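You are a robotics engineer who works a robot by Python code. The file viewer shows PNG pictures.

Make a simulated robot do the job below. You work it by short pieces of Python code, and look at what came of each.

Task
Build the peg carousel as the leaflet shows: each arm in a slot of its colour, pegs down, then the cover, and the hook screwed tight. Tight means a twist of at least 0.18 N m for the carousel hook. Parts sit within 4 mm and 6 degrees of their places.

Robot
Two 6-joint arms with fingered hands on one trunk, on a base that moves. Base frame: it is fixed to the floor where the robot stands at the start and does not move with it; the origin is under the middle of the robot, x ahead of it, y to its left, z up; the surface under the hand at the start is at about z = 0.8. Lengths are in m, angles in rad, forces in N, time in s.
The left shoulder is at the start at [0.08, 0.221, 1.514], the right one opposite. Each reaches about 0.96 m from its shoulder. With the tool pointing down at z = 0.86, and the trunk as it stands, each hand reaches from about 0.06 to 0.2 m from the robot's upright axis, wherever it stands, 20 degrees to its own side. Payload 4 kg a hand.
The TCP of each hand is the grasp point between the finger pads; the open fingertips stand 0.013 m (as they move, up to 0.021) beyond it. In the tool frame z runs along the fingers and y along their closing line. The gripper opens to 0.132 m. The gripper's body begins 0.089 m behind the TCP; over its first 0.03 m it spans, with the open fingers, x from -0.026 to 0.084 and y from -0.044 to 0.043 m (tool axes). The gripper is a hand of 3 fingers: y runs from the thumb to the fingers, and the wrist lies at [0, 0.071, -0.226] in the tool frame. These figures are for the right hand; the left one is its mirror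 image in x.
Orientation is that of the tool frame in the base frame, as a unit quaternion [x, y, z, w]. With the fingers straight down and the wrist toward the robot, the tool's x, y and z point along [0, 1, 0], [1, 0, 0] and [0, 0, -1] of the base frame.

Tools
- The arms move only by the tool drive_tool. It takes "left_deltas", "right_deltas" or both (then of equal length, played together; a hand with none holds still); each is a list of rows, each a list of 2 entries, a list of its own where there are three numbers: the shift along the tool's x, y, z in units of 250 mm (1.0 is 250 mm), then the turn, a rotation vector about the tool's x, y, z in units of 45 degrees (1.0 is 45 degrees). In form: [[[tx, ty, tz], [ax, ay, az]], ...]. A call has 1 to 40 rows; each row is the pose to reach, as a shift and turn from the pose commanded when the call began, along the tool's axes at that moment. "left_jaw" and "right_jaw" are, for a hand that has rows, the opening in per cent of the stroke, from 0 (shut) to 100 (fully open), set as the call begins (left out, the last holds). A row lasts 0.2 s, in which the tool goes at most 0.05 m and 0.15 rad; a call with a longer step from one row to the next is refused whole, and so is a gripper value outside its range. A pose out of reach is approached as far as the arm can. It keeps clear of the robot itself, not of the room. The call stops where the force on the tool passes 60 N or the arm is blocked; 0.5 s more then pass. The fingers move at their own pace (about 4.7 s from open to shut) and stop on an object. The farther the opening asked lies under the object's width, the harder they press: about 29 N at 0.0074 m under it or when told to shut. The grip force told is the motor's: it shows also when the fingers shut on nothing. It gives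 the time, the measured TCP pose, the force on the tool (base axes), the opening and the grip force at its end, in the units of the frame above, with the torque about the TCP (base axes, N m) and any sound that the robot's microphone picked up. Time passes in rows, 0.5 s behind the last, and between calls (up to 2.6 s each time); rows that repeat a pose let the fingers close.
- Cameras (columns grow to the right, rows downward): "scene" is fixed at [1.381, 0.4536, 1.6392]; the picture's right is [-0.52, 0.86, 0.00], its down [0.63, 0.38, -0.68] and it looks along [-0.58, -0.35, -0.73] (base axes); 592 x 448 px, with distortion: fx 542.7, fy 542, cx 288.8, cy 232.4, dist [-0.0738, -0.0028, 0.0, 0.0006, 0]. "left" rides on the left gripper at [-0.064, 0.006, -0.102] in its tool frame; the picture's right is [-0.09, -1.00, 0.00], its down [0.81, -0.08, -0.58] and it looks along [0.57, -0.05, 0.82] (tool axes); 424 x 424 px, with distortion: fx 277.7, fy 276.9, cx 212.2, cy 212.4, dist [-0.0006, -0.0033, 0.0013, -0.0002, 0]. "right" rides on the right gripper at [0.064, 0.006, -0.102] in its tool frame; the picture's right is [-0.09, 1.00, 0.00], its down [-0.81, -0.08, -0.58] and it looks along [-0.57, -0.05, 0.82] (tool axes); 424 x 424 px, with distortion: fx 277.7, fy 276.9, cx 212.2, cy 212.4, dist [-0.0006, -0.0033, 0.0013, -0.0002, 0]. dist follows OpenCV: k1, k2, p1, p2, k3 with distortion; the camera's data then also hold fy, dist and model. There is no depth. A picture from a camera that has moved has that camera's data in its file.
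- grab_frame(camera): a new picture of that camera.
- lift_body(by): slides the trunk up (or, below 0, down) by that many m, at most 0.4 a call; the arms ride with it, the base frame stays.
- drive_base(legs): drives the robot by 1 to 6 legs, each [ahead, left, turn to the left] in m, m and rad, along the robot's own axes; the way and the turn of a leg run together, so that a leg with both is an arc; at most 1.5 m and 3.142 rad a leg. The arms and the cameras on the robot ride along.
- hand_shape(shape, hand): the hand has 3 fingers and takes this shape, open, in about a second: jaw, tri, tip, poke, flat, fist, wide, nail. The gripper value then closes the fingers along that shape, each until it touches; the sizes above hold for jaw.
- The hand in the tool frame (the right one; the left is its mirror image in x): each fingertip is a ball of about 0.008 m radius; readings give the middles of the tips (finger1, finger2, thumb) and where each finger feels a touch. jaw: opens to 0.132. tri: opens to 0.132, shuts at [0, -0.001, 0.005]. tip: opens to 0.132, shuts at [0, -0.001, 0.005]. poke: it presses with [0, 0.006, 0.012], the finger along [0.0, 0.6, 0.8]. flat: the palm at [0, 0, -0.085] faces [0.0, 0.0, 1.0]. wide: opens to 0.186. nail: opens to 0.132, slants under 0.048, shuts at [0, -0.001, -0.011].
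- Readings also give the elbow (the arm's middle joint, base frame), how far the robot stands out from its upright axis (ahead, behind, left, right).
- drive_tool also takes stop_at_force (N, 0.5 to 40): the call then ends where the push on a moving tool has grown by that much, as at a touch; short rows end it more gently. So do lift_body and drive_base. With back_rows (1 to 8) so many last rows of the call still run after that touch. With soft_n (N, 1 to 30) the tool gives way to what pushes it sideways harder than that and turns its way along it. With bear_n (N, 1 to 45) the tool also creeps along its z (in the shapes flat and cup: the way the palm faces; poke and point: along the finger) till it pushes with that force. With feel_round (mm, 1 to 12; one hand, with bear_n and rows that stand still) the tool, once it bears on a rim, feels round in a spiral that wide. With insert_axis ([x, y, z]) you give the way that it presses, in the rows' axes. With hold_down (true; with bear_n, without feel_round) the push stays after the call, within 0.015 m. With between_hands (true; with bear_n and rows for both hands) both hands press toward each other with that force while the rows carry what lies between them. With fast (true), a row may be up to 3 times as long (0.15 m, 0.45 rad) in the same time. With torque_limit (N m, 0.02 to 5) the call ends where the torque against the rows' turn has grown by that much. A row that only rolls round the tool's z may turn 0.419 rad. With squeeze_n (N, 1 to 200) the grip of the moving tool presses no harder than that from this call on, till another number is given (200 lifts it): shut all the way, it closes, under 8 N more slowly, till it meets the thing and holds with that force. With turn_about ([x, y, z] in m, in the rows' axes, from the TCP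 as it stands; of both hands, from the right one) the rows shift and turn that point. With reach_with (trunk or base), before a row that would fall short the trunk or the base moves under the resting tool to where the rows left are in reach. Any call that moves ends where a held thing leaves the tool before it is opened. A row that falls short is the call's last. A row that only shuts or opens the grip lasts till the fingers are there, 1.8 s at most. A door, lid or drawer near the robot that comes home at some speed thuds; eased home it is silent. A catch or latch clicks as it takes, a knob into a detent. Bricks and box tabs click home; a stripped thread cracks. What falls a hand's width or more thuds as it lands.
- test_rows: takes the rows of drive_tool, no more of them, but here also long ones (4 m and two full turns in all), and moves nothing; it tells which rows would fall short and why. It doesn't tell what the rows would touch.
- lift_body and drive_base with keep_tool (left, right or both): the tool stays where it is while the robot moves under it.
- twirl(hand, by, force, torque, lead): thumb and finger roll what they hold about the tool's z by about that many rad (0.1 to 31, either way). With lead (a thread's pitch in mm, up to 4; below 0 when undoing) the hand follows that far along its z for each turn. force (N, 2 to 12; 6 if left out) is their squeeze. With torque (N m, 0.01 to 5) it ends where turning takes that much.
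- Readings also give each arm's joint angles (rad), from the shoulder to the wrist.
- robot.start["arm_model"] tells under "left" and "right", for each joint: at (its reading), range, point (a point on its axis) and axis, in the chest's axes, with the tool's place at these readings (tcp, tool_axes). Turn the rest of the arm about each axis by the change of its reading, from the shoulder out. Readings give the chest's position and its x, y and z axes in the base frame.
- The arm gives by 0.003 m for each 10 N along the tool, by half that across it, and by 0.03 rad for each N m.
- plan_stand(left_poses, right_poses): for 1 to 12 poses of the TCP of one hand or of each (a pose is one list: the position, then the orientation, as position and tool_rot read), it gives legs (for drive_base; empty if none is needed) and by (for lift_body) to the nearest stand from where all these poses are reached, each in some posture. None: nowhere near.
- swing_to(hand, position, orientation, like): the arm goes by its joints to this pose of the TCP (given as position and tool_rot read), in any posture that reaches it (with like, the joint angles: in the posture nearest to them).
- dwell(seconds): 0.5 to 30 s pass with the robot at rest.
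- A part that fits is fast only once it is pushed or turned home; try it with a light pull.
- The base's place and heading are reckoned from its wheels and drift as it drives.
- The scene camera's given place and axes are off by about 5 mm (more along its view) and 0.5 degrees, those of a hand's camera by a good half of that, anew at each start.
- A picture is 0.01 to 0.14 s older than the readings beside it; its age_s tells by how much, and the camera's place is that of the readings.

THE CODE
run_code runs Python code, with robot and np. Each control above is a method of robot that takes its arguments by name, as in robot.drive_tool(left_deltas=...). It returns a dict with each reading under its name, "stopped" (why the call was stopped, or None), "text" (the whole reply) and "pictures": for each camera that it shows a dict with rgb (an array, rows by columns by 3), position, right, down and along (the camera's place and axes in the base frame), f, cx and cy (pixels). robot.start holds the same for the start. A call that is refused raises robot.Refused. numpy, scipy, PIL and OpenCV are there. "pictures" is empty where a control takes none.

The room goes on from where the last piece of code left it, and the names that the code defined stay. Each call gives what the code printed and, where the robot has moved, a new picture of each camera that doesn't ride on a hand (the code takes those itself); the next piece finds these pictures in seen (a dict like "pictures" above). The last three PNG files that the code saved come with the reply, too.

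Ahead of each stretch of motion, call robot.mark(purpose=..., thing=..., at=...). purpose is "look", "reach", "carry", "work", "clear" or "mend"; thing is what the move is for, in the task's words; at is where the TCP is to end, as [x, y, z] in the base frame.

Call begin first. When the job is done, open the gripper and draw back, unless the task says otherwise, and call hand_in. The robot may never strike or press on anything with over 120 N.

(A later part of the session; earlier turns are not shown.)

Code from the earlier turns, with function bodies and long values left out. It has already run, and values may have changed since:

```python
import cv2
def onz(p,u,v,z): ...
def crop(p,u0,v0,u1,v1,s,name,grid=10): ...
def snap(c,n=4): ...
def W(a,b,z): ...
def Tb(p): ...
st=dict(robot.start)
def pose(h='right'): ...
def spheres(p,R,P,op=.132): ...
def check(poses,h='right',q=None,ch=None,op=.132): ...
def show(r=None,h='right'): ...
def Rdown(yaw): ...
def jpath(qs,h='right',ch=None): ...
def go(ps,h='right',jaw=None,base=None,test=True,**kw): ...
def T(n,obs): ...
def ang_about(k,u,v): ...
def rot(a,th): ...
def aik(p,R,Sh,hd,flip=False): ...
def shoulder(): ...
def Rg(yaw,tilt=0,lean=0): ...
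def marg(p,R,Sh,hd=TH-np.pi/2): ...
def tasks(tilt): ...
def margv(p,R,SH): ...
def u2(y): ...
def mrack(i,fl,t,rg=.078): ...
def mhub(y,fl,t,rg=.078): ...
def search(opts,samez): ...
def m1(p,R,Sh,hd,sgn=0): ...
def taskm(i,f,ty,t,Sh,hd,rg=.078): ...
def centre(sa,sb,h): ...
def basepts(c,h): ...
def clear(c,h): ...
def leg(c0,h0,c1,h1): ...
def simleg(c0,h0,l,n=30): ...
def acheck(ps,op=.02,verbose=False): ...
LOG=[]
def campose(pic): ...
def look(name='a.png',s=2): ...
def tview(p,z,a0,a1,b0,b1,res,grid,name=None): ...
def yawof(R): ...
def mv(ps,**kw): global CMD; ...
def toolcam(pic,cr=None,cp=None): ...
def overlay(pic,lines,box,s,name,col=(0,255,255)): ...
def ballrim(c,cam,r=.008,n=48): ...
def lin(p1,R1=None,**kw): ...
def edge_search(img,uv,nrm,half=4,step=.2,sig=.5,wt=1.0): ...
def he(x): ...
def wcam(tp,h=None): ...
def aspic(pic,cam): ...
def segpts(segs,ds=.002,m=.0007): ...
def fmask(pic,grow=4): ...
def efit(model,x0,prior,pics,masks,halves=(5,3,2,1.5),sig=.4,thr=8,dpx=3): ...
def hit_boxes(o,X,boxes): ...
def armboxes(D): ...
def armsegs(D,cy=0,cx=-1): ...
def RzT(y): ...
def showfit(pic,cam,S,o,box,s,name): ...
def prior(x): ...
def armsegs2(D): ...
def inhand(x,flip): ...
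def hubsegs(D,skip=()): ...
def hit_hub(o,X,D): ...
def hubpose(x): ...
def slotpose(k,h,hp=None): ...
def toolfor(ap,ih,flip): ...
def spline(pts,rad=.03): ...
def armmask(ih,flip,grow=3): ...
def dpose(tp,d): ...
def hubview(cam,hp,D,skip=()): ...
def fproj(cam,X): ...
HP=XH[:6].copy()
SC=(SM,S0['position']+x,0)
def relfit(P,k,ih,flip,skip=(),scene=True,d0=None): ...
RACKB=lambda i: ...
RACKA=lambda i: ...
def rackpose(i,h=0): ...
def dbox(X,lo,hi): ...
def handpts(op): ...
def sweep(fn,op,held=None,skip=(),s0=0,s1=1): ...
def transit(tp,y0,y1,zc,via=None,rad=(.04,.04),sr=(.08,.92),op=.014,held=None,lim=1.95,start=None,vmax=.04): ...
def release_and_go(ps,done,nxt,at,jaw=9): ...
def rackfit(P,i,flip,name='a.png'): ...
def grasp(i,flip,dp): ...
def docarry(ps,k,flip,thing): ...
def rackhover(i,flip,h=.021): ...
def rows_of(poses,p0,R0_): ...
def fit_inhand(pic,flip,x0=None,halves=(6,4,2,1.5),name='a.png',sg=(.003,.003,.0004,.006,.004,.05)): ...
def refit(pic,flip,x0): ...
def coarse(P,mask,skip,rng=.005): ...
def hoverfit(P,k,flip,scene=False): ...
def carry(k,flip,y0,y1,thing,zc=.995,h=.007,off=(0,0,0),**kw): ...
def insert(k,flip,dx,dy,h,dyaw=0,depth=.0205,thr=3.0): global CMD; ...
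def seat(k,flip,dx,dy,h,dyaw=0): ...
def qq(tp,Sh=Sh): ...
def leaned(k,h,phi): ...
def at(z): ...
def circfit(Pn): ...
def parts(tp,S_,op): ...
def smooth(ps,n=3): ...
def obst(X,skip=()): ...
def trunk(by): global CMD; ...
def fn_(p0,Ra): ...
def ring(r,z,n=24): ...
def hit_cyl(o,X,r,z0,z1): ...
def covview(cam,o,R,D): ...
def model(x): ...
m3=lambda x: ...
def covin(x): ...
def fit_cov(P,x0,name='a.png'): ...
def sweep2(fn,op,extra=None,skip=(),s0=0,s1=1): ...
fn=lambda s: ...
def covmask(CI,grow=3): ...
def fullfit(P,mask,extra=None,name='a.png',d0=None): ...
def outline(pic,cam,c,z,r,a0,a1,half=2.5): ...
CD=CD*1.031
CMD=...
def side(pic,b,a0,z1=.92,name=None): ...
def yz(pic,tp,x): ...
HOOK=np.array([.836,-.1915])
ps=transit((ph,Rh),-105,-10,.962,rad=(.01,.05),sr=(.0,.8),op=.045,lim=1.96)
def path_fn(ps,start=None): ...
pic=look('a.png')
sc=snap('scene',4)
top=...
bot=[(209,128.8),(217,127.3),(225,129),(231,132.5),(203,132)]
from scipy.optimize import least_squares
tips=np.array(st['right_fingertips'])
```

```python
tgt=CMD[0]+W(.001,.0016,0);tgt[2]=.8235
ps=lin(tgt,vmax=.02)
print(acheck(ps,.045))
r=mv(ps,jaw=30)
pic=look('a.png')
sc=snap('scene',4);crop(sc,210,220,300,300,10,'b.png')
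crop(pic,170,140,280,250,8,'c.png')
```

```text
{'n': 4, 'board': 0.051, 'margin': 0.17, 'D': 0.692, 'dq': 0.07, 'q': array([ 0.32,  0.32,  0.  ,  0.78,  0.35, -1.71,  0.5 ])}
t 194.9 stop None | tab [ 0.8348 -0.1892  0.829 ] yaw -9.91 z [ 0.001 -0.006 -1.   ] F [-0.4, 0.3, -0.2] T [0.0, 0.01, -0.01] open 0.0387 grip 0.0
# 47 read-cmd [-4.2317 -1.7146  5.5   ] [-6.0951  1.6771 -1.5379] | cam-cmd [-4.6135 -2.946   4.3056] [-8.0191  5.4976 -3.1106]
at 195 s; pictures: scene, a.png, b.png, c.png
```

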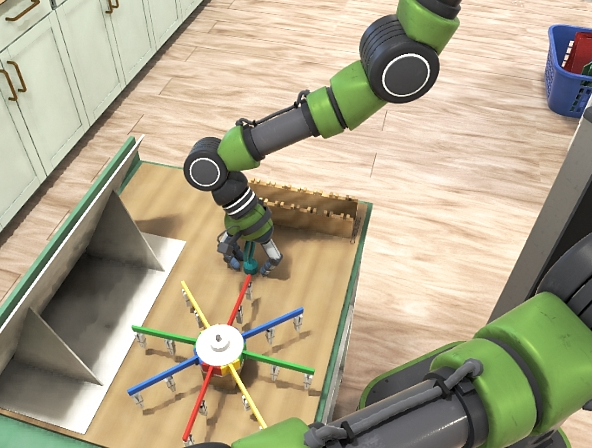

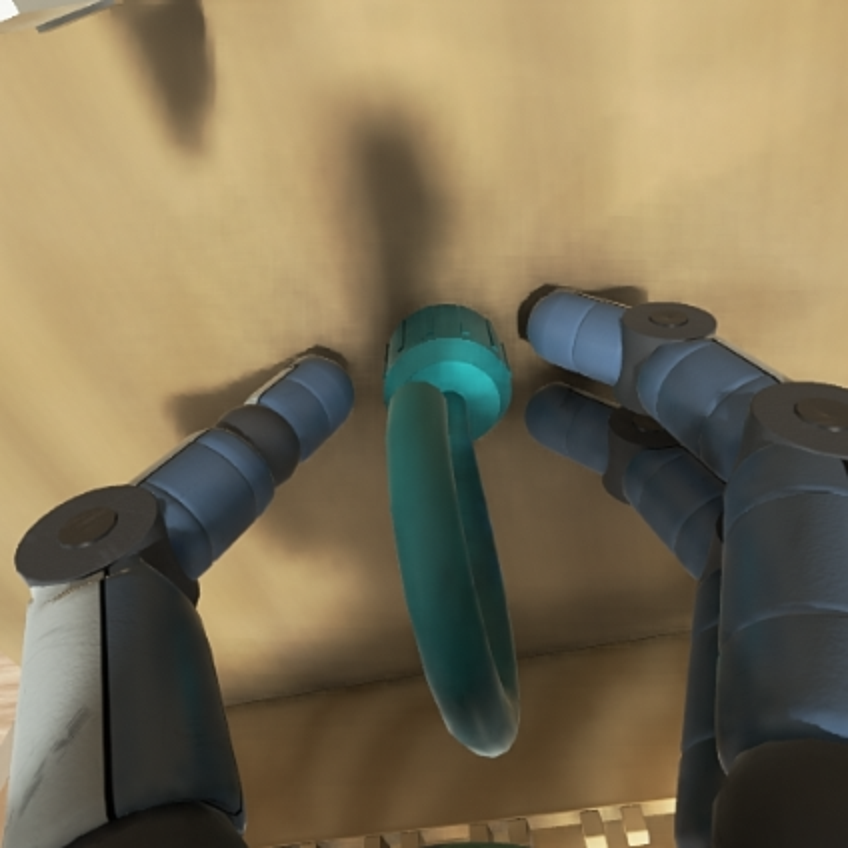

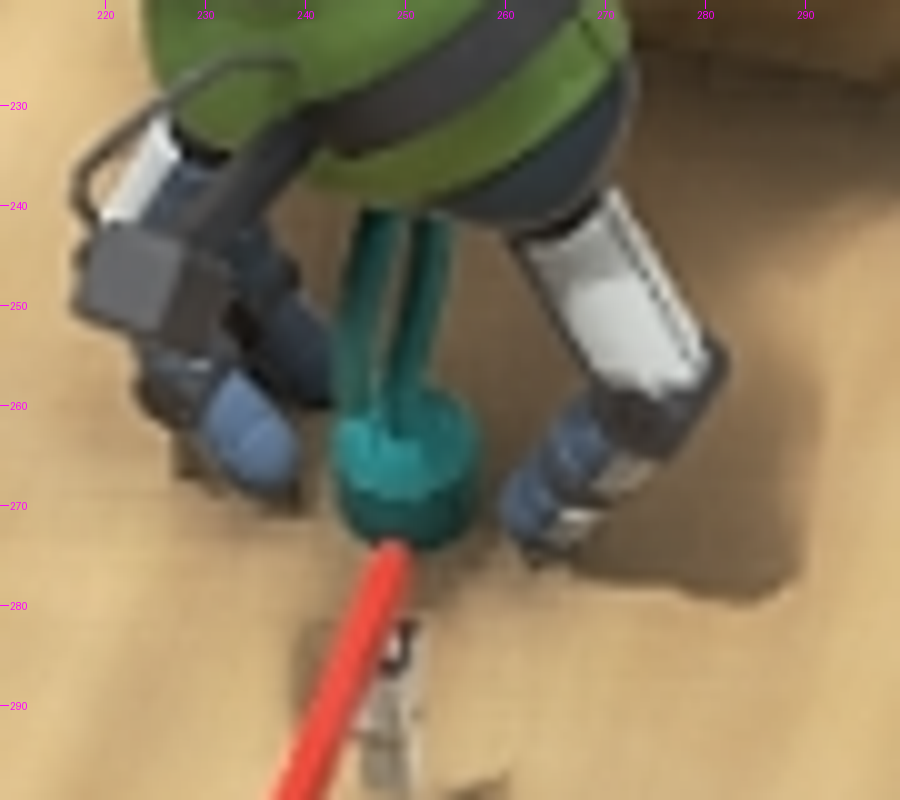

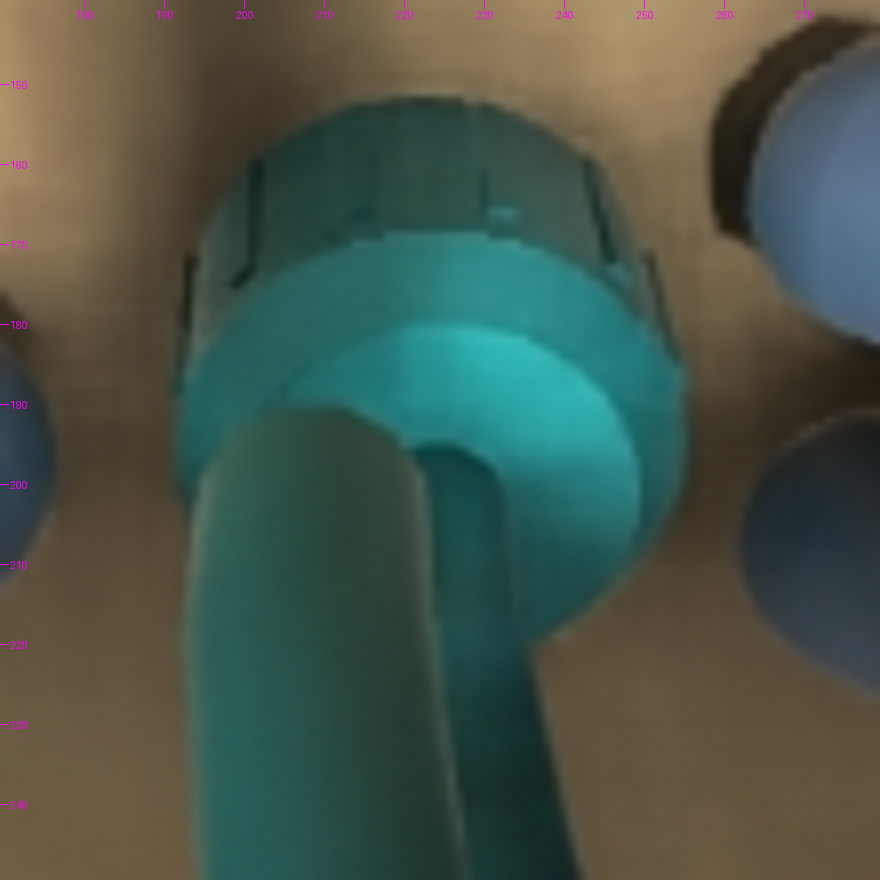

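```python
top2=[(225,168.2),(215,169.5),(207,172.5),(200,177),(194,184),(191.2,194),(192,201),(235,169.5),(243,173),(250,180),(254.5,187),(255.4,195),(253.5,204),(249,210.5),(243,216),(237,219.5)]
bot2=[(203,158.5),(209,154.3),(216,152),(223,151.3),(230,152.3),(237,155.2),(242,158.7)]
pA,pB=LOG[46],LOG[47]
dAB=pA['read'][0]-pB['read'][0]
camB=wcam((np.zeros(3),CMD[1]));camA=wcam((dAB,CMD[1]))
def res(x):
    out=[]
    for p_,cam,tp_,bt_ in ((pA,camA,top,bot),(pB,camB,top2,bot2)):
        c=aspic(p_,cam)
        out+=[np.linalg.norm(onz(c,u,v,x[2]+x[3])[:2]-x[:2])-x[4] for u,v in tp_]
        out+=[np.linalg.norm(onz(c,u,v,x[2])[:2]-x[:2])-x[4] for u,v in bt_]
    return np.array(out)*1e3
s=least_squares(res,[0,0,-.016,.018,.014]);print(s.x,np.std(s.fun),'tool',CMD[1].T@s.x[:3])
c=aspic(pB,camB)
for zt in (-.001,0,.001,.002,.003):
    ct,rt=circfit([onz(c,u,v,zt) for u,v in top2]);print(zt,CMD[1].T@np.r_[ct,zt],rt)
```

```text
[-0.0037 -0.0017 -0.0246  0.0186  0.015 ] 0.18114828642811545 tool [-0.0039  0.0013  0.0246]
-0.001 [-0.0007  0.0014  0.001 ] 0.01439295702173129
0 [-0.0001  0.0014  0.    ] 0.014257261832339087
0.001 [ 0.0006  0.0014 -0.001 ] 0.0141215666429469
0.002 [ 0.0012  0.0014 -0.002 ] 0.013985871453554668
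0.003 [ 0.0018  0.0015 -0.003 ] 0.013850176264162468
at 195 s; pictures: none, as the robot has not moved
```

```python
tips=np.array(st['right_fingertips'])
for d in ([-.002,-.0026,.004],[-.002,-.0026,.008],[.002,-.0026,.012],[-.002,-.0026,.001]):
    print(d,fproj(SC,CMD[0]+W(*d)+tips@CMD[1].T).round(1).tolist())
print(fproj(camB,tips@CMD[1].T))
g=pB['rgb'].astype(float);g=np.clip((g/255)**.7*300,0,255).astype(np.uint8)
crop(g,130,40,340,230,5,'a.png')
crop(sc,222,248,275,282,18,'b.png',grid=5)
```

```text
[-0.002, -0.0026, 0.004] [[234.7, 265.2], [241.3, 256.9], [263.6, 270.3]]
[-0.002, -0.0026, 0.008] [[234.5, 263.9], [241.2, 255.6], [263.6, 269.0]]
[0.002, -0.0026, 0.012] [[233.7, 264.1], [240.4, 255.8], [262.9, 269.3]]
[-0.002, -0.0026, 0.001] [[234.8, 266.2], [241.4, 257.9], [263.7, 271.3]]
[[283.6263 161.523 ]
 [277.2531 207.7708]
 [157.6525 196.8955]]
at 195 s; pictures: a.png, b.png
```

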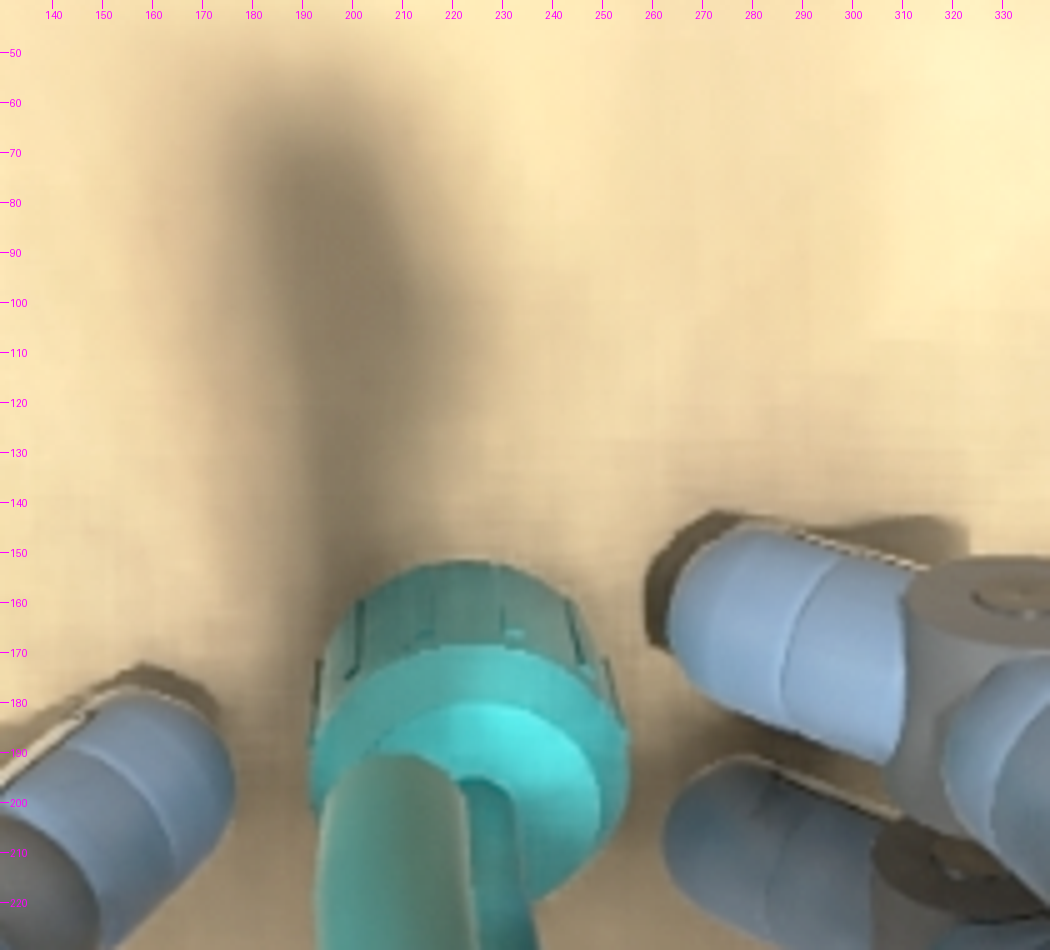

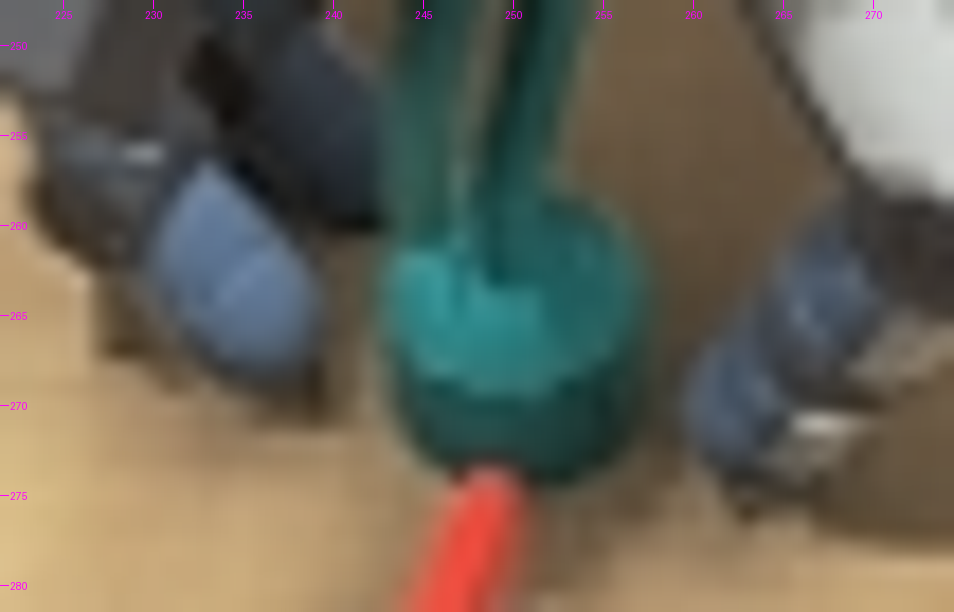

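```python
r=mv([CMD],jaw=0,squeeze_n=10)
print(st['right_fingertips'],st.get('right_touch'),st['right_grip_force'])
pic=look('a.png')
crop(pic,170,140,280,250,8,'c.png')
```

```text
t 196.4 stop None | tab [ 0.8352 -0.1899  0.8298] yaw -9.79 z [ 0.001 -0.006 -1.   ] F [-0.7, 1.5, 0.0] T [0.0, -0.04, -0.03] open 0.0199 grip 9.7
[[0.0117, 0.0195, 0.0053], [-0.012, 0.0185, 0.004], [0.0002, -0.0168, 0.0035]] [[0.0068, 0.0145, 0.0051], [-0.0094, 0.0137, 0.0039], [0.0013, -0.01, 0.0043]] 9.7
# 48 read-cmd [-3.7939 -2.3614  6.3   ] [-6.1009  1.6787 -3.644 ] | cam-cmd [-4.1395 -1.7516  4.6909] [-7.3933  5.7842 -4.4808]
at 196 s; pictures: scene, a.png, c.png
```

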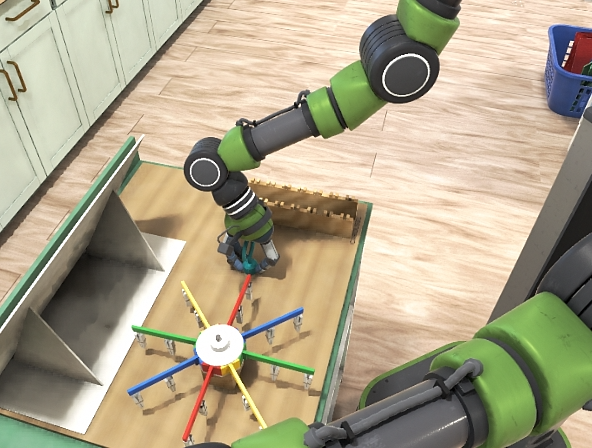

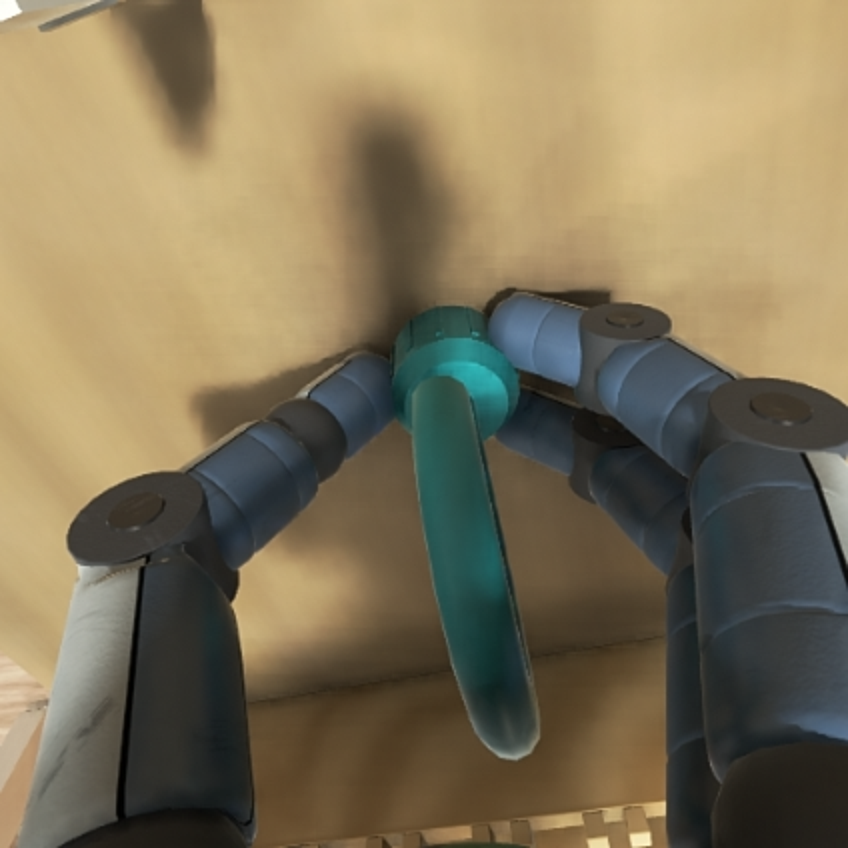

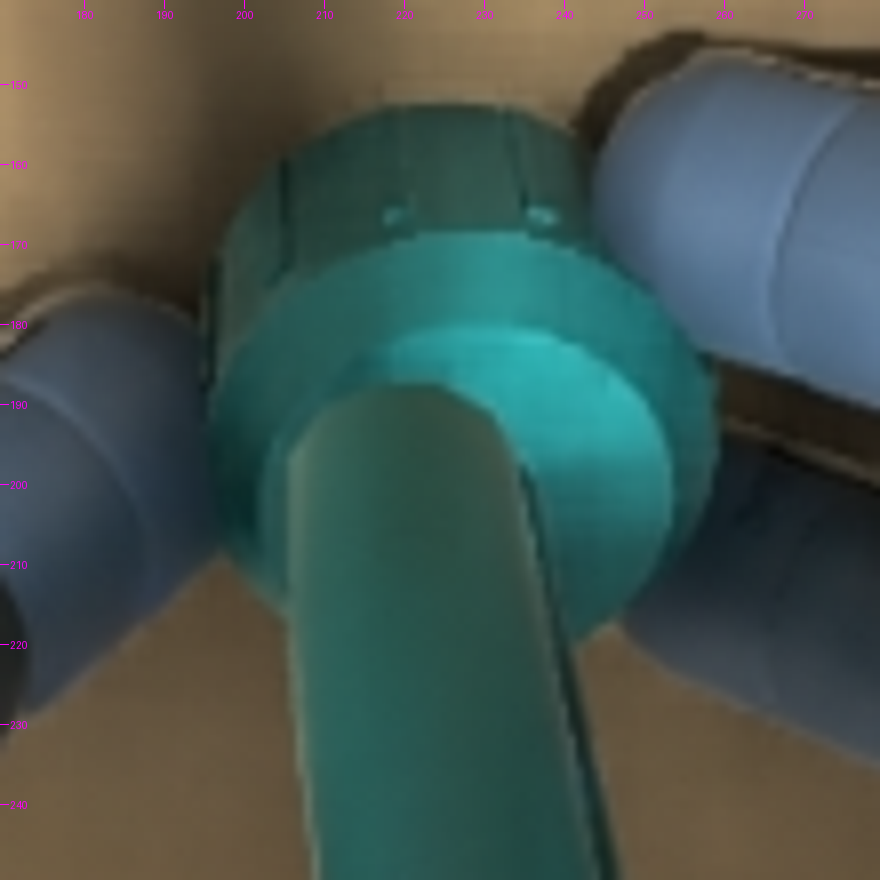

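```python
NUT=np.array([.0005,.003,.0172])  # bottom centre of the nut in tool frame
Sh,hd=shoulder()
for yaw in (220,210,200,180,150,120,90,60,30,0,-30,-60,-90,-110,-120):
    R=Rdown(yaw)
    o=[]
    for z in (.929,.94,.955):
        p=W(HP[0],HP[1],0)-R@NUT;p[2]=z;o.append(qq((p,R),Sh))
    print(yaw,*[f'{x[0]} {x[1]}' for x in o],o[0][2:] )
Rb=Rdown(200);pb=W(HP[0]+.0005,HP[1]+.0021,0)-Rb@NUT;pb[2]=.952
held=np.array([NUT+[.014*np.cos(t),.014*np.sin(t),0] for t in np.arange(8)*np.pi/4])
ps=transit((pb,Rb),-10,200,.958,rad=(.05,.005),sr=(.12,.98),op=.02,lim=1.96)
print(sweep2(path_fn(ps),.02,held,skip=('hook',)))
for p,R in ps: print(Tb(p).round(3),round(yawof(R),1),np.degrees(np.arccos(-R[2,2])).round(1))
```

```text
220 [-0.22  0.19  0.    1.3  -0.21 -0.81 -2.82] 0.617 [-0.22  0.18  0.    1.34 -0.2  -0.85 -2.83] 0.61 [-0.22  0.18  0.    1.39 -0.19 -0.89 -2.84] 0.6 (np.float64(0.146),)
210 [-0.25  0.2   0.    1.28 -0.36 -0.87 -2.56] 0.62 [-0.25  0.19  0.    1.32 -0.35 -0.9  -2.57] 0.613 [-0.25  0.19  0.    1.38 -0.34 -0.94 -2.59] 0.603 (np.float64(0.156),)
200 [-0.27  0.22  0.    1.26 -0.49 -0.94 -2.33] 0.625 [-0.27  0.21  0.    1.3  -0.48 -0.97 -2.35] 0.617 [-0.27  0.21  0.    1.35 -0.46 -1.01 -2.37] 0.607 (np.float64(0.16),)
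180 [-0.31  0.27  0.    1.19 -0.65 -1.13 -1.94] 0.637 [-0.31  0.26  0.    1.23 -0.64 -1.16 -1.97] 0.63 [-0.31  0.26  0.    1.28 -0.63 -1.2  -2.  ] 0.62 (np.float64(0.16),)
150 [-0.32  0.38  0.    1.02 -0.71 -1.44 -1.47] 0.663 [-0.32  0.37  0.    1.07 -0.7  -1.46 -1.5 ] 0.656 [-0.32  0.36  0.    1.13 -0.7  -1.5  -1.53] 0.646 (np.float64(0.16),)
120 [-0.31  0.52  0.    0.81 -0.61 -1.68 -1.03] 0.689 [-0.31  0.5   0.    0.87 -0.61 -1.72 -1.06] 0.682 [-0.31  0.48  0.    0.94 -0.61 -1.76 -1.09] 0.673 (np.float64(0.161),)
90 [-0.27  0.65  0.    0.57 -0.38 -1.81 -0.57] 0.71 [-0.27  0.62  0.    0.66 -0.39 -1.87 -0.6 ] 0.703 [-0.27  0.59  0.    0.76 -0.4  -1.93 -0.63] 0.694 (np.float64(0.158),)
60 [-0.21  0.77  0.    0.34 -0.09 -1.81 -0.12] 0.719 [-0.21  0.7   0.    0.51 -0.09 -1.91 -0.13] 0.713 [-0.21  0.66  0.    0.64 -0.09 -1.99 -0.14] 0.704 (np.float64(0.126),)
30 [-0.15  0.72  0.    0.44  0.22 -1.83  0.32] 0.716 [-0.15  0.67  0.    0.56  0.22 -1.9   0.33] 0.71 [-0.15  0.64  0.    0.68  0.23 -1.98  0.35] 0.701 (np.float64(0.104),)
0 [-0.1   0.59  0.    0.68  0.49 -1.77  0.78] 0.701 [-0.1   0.57  0.    0.76  0.5  -1.82  0.81] 0.694 [-0.1   0.54  0.    0.84  0.51 -1.87  0.84] 0.686 (np.float64(0.096),)
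-30 [-0.06  0.45  0.    0.91  0.67 -1.58  1.23] 0.677 [-0.06  0.44  0.    0.97  0.67 -1.62  1.26] 0.67 [-0.06  0.43  0.    1.03  0.67 -1.66  1.29] 0.661 (np.float64(0.104),)
-60 [-0.06  0.33  0.    1.11  0.7  -1.31  1.67] 0.65 [-0.06  0.32  0.    1.15  0.7  -1.33  1.7 ] 0.643 [-0.06  0.31  0.    1.21  0.69 -1.37  1.73] 0.633 (np.float64(0.127),)
-90 [-0.1   0.23  0.    1.24  0.55 -1.    2.19] 0.628 [-0.1   0.23  0.    1.28  0.54 -1.03  2.21] 0.62 [-0.1   0.22  0.    1.34  0.53 -1.07  2.24] 0.61 (np.float64(0.12),)
-110 [-0.15  0.19  0.    1.29  0.31 -0.85  2.64] 0.619 [-0.15  0.19  0.    1.33  0.3  -0.88  2.66] 0.611 [-0.15  0.18  0.    1.38  0.29 -0.92  2.68] 0.601 (np.float64(0.125),)
-120 [-0.17  0.19  0.    1.3   0.15 -0.8   2.91] 0.617 [-0.17  0.18  0.    1.34  0.14 -0.84  2.92] 0.609 [-0.17  0.17  0.    1.39  0.14 -0.88  2.93] 0.599 (np.float64(0.13),)
lean max 20.1 end need [0. 0.] {'n': 32, 'board': 0.055, 'margin': 0.04, 'D': 0.683, 'dq': 0.15, 'q': array([-0.28,  0.2 ,  0.  ,  1.35, -0.47, -1.01, -2.36])} {'table': (-0.0025, 0.0), 'hook': (-0.0065, 0.0), 'bolt': (0.0146, 1.0)}
{'table': (-0.0067, 0.0), 'bolt': (0.0089, 1.0)}
[ 0.839 -0.188  0.833] -10.0 0.3
[ 0.839 -0.188  0.852] -10.0 1.4
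[ 0.839 -0.188  0.873] -6.9 3.9
[ 0.839 -0.188  0.889] 0.3 7.0
[ 0.839 -0.188  0.901] 7.5 10.3
[ 0.839 -0.187  0.913] 14.6 13.5
[ 0.841 -0.187  0.924] 21.8 16.3
[ 0.844 -0.187  0.934] 29.0 18.4
[ 0.849 -0.187  0.943] 36.4 19.5
[ 0.856 -0.186  0.949] 43.9 20.1
[ 0.865 -0.185  0.954] 51.4 19.6
[ 0.873 -0.184  0.957] 59.1 18.1
[ 0.882 -0.183  0.958] 66.8 16.6
[ 0.891 -0.183  0.958] 74.3 13.9
[ 0.899 -0.182  0.958] 81.9 11.4
[ 0.908 -0.181  0.958] 89.5 9.0
[ 0.916 -0.18   0.958] 97.1 6.8
[ 0.924 -0.179  0.958] 104.7 4.9
[ 0.933 -0.179  0.958] 112.4 3.4
[ 0.942 -0.178  0.958] 120.1 2.2
[ 0.951 -0.177  0.958] 127.8 1.3
[ 0.96  -0.176  0.958] 135.5 0.7
[ 0.969 -0.175  0.958] 143.3 0.4
[ 0.979 -0.174  0.958] 151.0 0.2
[ 0.989 -0.173  0.958] 158.8 0.1
[ 1.    -0.172  0.958] 166.5 0.0
[ 1.011 -0.171  0.958] 174.3 0.0
[ 1.024 -0.17   0.958] -178.0 0.0
[ 1.038 -0.169  0.958] -170.2 0.0
[ 1.05  -0.168  0.958] -164.4 0.0
[ 1.06  -0.167  0.958] -160.6 0.0
code99:13: RuntimeWarning: invalid value encountered in arccos
  for p,R in ps: print(Tb(p).round(3),round(yawof(R),1),np.degrees(np.arccos(-R[2,2])).round(1))
[ 1.064 -0.166  0.952] -160.0 nan
at 196 s; pictures: none, as the robot has not moved
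```

```python
Rb=Rdown(210);pb=W(HP[0]+.001,HP[1]+.0021,0)-Rb@NUT;pb[2]=.952
ps=transit((pb,Rb),-10,210,.954,rad=(.06,.001),sr=(.36,1.),op=.02,lim=1.96)
print(sweep2(path_fn(ps),.02,held,skip=('hook',),s0=.05))
print([ (Tb(p)[[0,2]].round(3).tolist(),round(yawof(R)),np.degrees(np.arccos(min(1,-R[2,2]))).round(0)) for p,R in ps[:12]])
robot.mark(purpose='carry',thing='hook',at=W(HP[0],HP[1],.942).tolist())
cl=sweep2(path_fn(ps),.02,held,skip=('hook',),s0=.05)
if len(ps)<=40 and min(v[0] for v in cl.values())>.006:
    r=mv(ps)
    print(st['right_fingertips'],st.get('right_touch'),st['right_grip_force'])
    pic=look('a.png')
    sc=snap('scene',4);crop(sc,180,295,260,375,11,'b.png')
```

```text
lean max 21.2 end need [0. 0.] {'n': 34, 'board': 0.054, 'margin': 0.04, 'D': 0.684, 'dq': 0.25, 'q': array([-0.25,  0.19,  0.  ,  1.37, -0.35, -0.94, -2.58])} {'table': (-0.0025, 0.0), 'hook': (-0.0065, 0.0), 'bolt': (0.0141, 1.0)}
{'table': (0.017, 0.05), 'bolt': (0.0061, 0.93)}
[([0.839, 0.833], -10, np.float64(0.0)), ([0.839, 0.853], -10, np.float64(0.0)), ([0.839, 0.883], -10, np.float64(2.0)), ([0.843, 0.922], -10, np.float64(8.0)), ([0.86, 0.944], -6, np.float64(14.0)), ([0.87, 0.949], 2, np.float64(16.0)), ([0.88, 0.952], 10, np.float64(18.0)), ([0.888, 0.953], 17, np.float64(20.0)), ([0.896, 0.954], 25, np.float64(21.0)), ([0.904, 0.954], 33, np.float64(21.0)), ([0.911, 0.954], 41, np.float64(21.0)), ([0.918, 0.954], 48, np.float64(20.0))]
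t 203.7 stop None | tab [ 1.0611 -0.1673  0.9557] yaw -149.84 z [ 0.002 -0.002 -1.   ] F [-1.0, -0.9, -0.4] T [-0.01, 0.01, -0.02] open 0.0185 grip 9.9
[[0.0117, 0.0195, 0.0053], [-0.012, 0.0185, 0.004], [0.0002, -0.0168, 0.0035]] [[0.0073, 0.0151, 0.0043], [-0.0089, 0.0142, 0.0051], [0.0009, -0.0096, 0.0039]] 9.9
# 49 read-cmd [-4.0559 -1.3041  3.7   ] [ 2.6223 -1.0568 -2.8243] | cam-cmd [-3.7329 -1.3281  4.3943] [ 2.8456  3.4921 -3.4973]
at 204 s; pictures: scene, a.png, b.png
```

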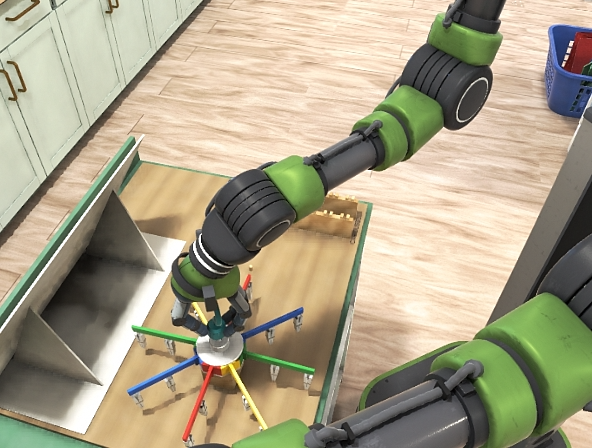

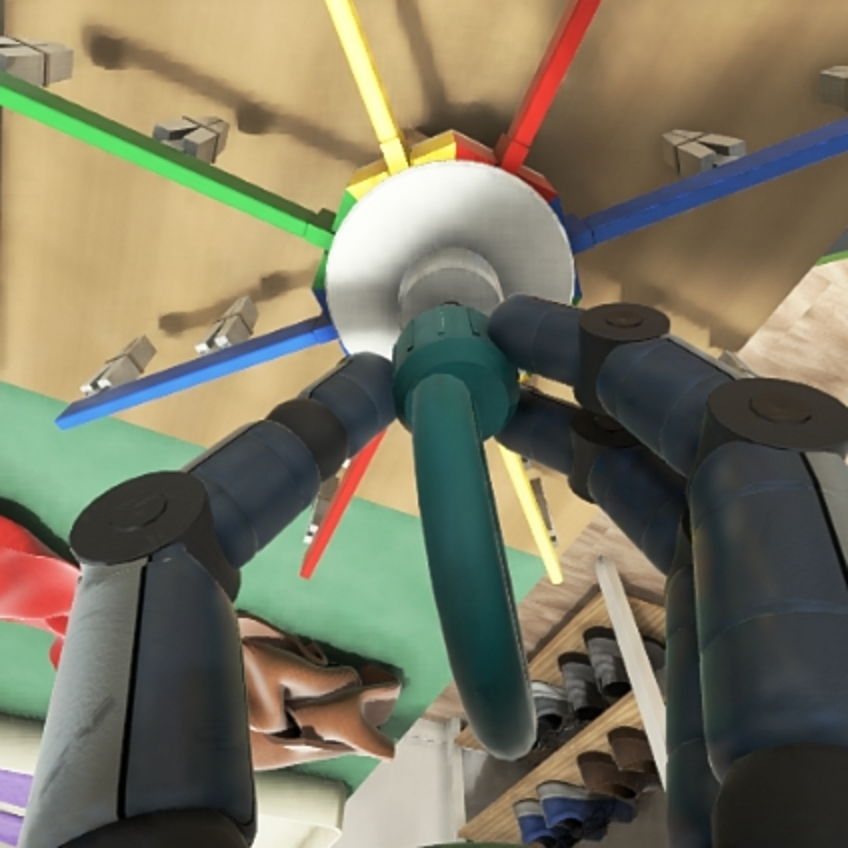

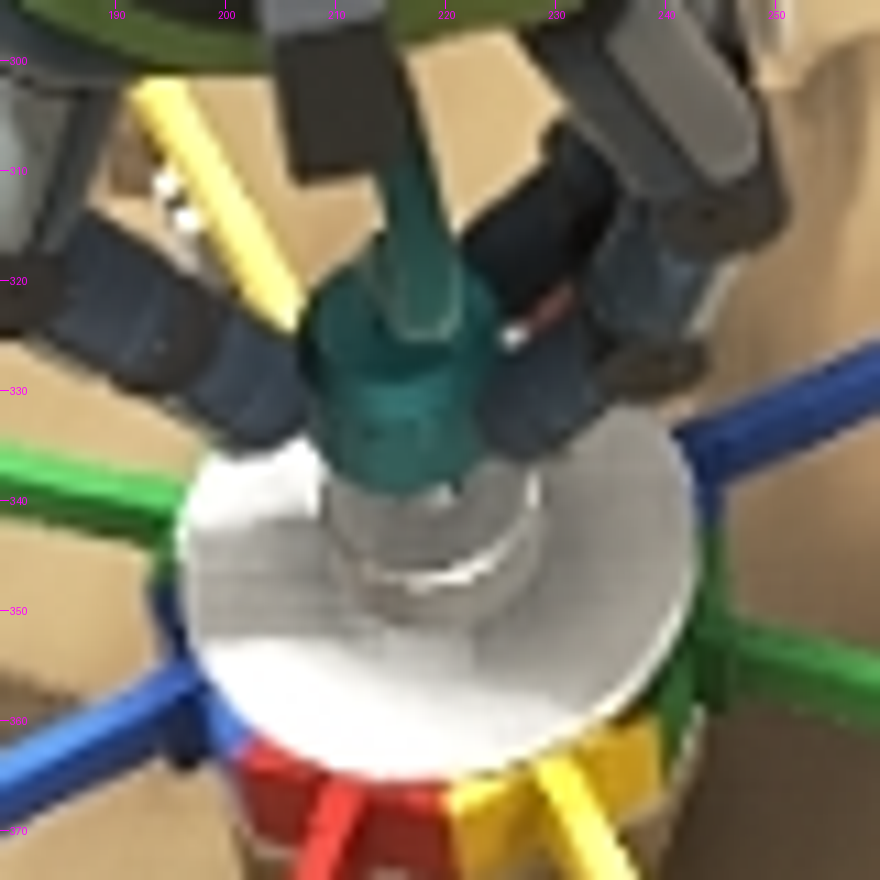

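```python
print(CD,HP)
crop(pic,155,60,305,230,6,'a.png')
```

```text
[0.0373 0.0029 0.0148 0.0172 0.0046] [ 1.0622 -0.1658  0.8967  0.0012 -0.002  -0.0039]
at 204 s; pictures: a.png
```

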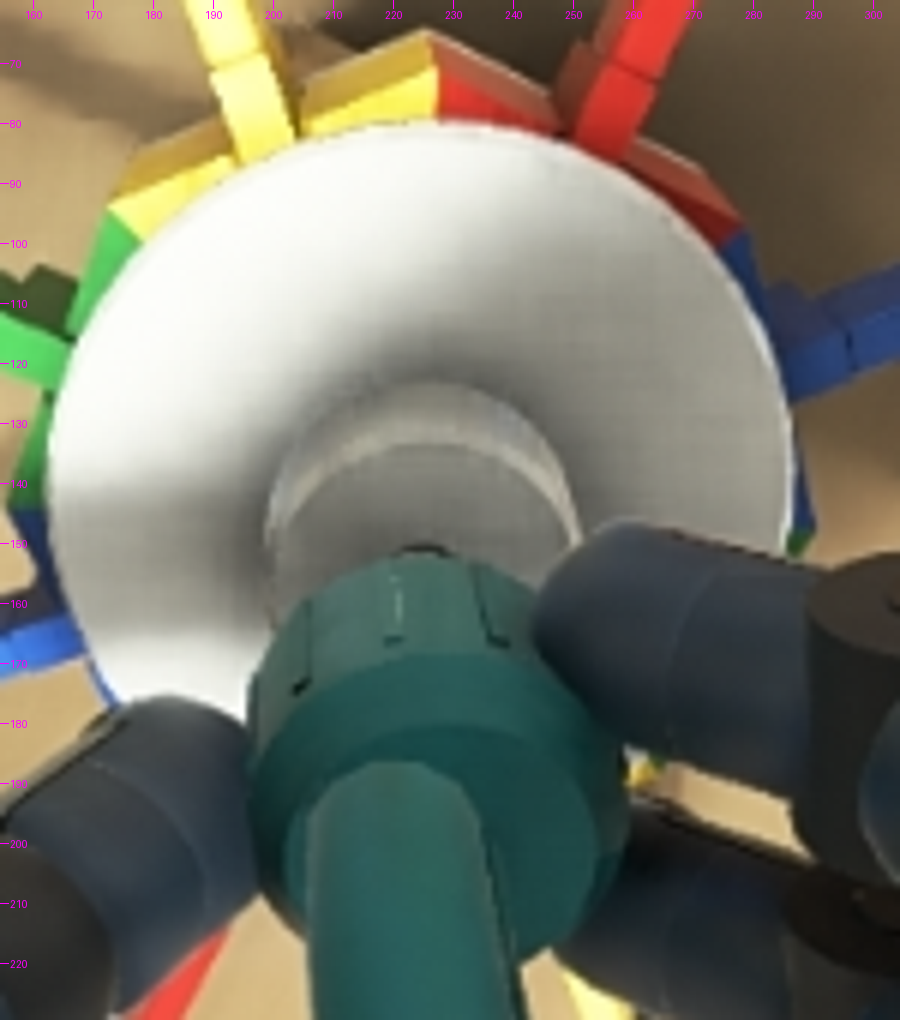

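```python
def hookmask(P,grow=3):
    g=cv2.GaussianBlur(P['rgb'].astype(np.float32),(0,0),1);m=(g[...,1]>g[...,0]+12)&(g[...,2]>g[...,0]+8)&(np.abs(g[...,1]-g[...,2])<22)
    n,lab,stt,_=cv2.connectedComponentsWithStats(m.astype(np.uint8));k=lab[185,228]
    return cv2.dilate((lab==k).astype(np.uint8),np.ones((2*grow+1,)*2,np.uint8))>0
ho,hR=hubpose(HP)
def covhull(P,d,grow=2):
    cam=wcam(dpose(P['cmd'],d));m=np.zeros((424,424),np.uint8);X=np.r_[ring(CD[0],0)[:,0],ring(CD[0],CD[1])[:,0]]
    cv2.fillConvexPoly(m,cv2.convexHull(fproj(cam,ho+X@hR.T).round().astype(np.int32)),1);return cv2.dilate(m,np.ones((2*grow+1,)*2,np.uint8))>0
P=pic
mk=fmask(P,2)|hookmask(P)
def covfit(P,mk,d0):
    model=lambda x:[covview(wcam(dpose(P['cmd'],x)),ho+hR[:,2]*CD[3],hR,CD)]
    x,sd,O=efit(model,d0,lambda x:(x-d0)/[.004,.004,.003,.003,.003,.003],[P],[mk],(6,4,2,1.5),thr=4)
    cam,S,_=model(x)[0];showfit(P,cam,S,O[0],(140,50,320,230),5,'b.png');print('cover dpose',x*1e3,sd*1e3);return x
dc=covfit(P,mk,np.array([-.001,-.002,.002,0,0,0]))
d=fullfit(P,mk|covhull(P,dc),d0=dc)
for dd in (dc,d):
    p,R=dpose(P['cmd'],dd);print('bolt top in tool',R.T@(ho+hR[:,2]*.0283-p)*1e3,'axis',R.T@-hR[:,2])
```

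```text
fit pts [157] med px 0.3
cover dpose [ -3.1705  -4.5882   2.0227  -0.1958 -68.5068   0.0395] [0.3327 0.2233 0.2583 2.7355 6.8188 2.953 ]
fit pts [362] med px 0.136
dpose [-1.6142 -2.0692  3.4369 11.8162 -6.2656 13.027 ] [0.2046 0.2552 0.262  4.1828 2.5909 1.9309] 
arms pitch [ 731.8663  -37.5198  -25.     -132.3958  -27.731   -27.0324 -107.5044  -37.8208] 
arms yaw [-162.9268   -3.2442    0.      -27.0799   -2.9259    2.3637   24.5518   -3.6633]
bolt top in tool [-0.5683  4.0615 29.0907] axis [ 0.0661 -0.0001  0.9978]
bolt top in tool [ 0.2763  3.0206 30.3623] axis [0.004  0.0119 0.9999]
at 204 s; pictures: b.png, a.png
```

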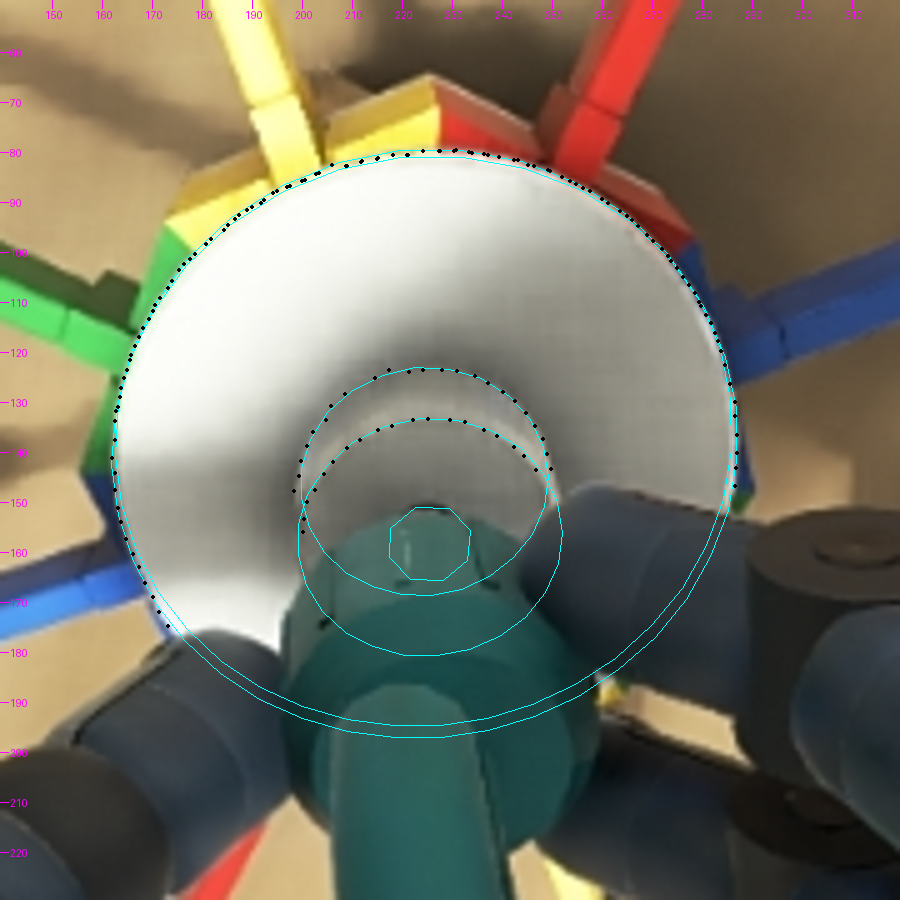

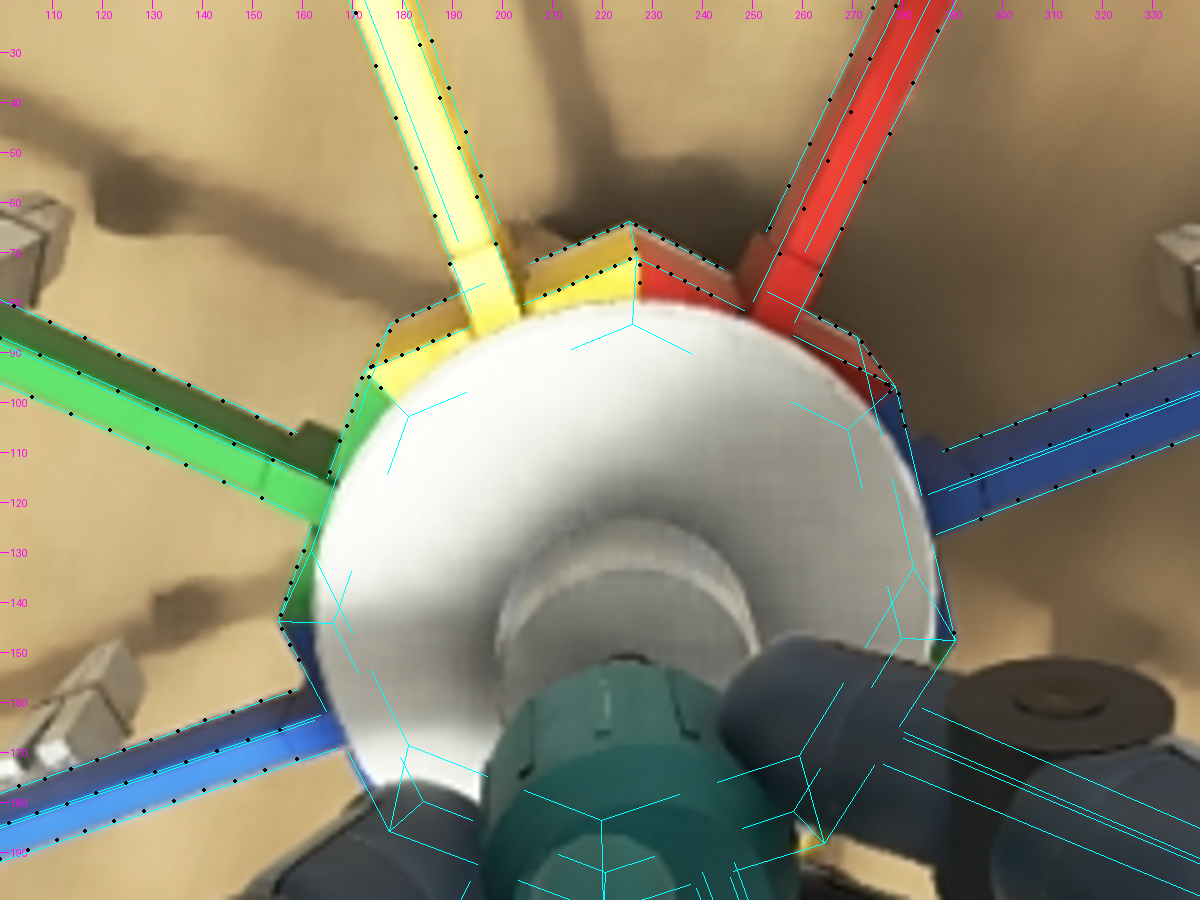

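```python
p0,R0=CMD;rd0=pose()[0].copy()
dz=[.003,.007,.010,.012,.0135,.015,.016,.017,.018]
ps=[(p0-[0,0,x],R0) for x in dz]
r=mv(ps,stop_at_force=3)
print(r['text'][:1500] if r['stopped'] else '')
print('moved',Tb(pose()[0]-rd0)*1e3)
pic=look('a.png')
sc=snap('scene',4);crop(sc,180,295,260,375,11,'b.png')
```

```text
t 205.9 stop None | tab [ 1.0622 -0.1666  0.9394] yaw -149.94 z [-0.005 -0.005 -1.   ] F [-1.1, -2.5, 0.4] T [-0.01, 0.04, -0.03] open 0.0185 grip 10.0

moved [  1.0459   0.7389 -16.3   ]
# 50 read-cmd [-3.0099 -0.5652  5.4   ] [ 1.3314  7.0869 -0.9851] | cam-cmd [-5.4455 -2.4175  4.6016] [ 0.8194  9.4949 -5.1379]
at 206 s; pictures: scene, a.png, b.png
```

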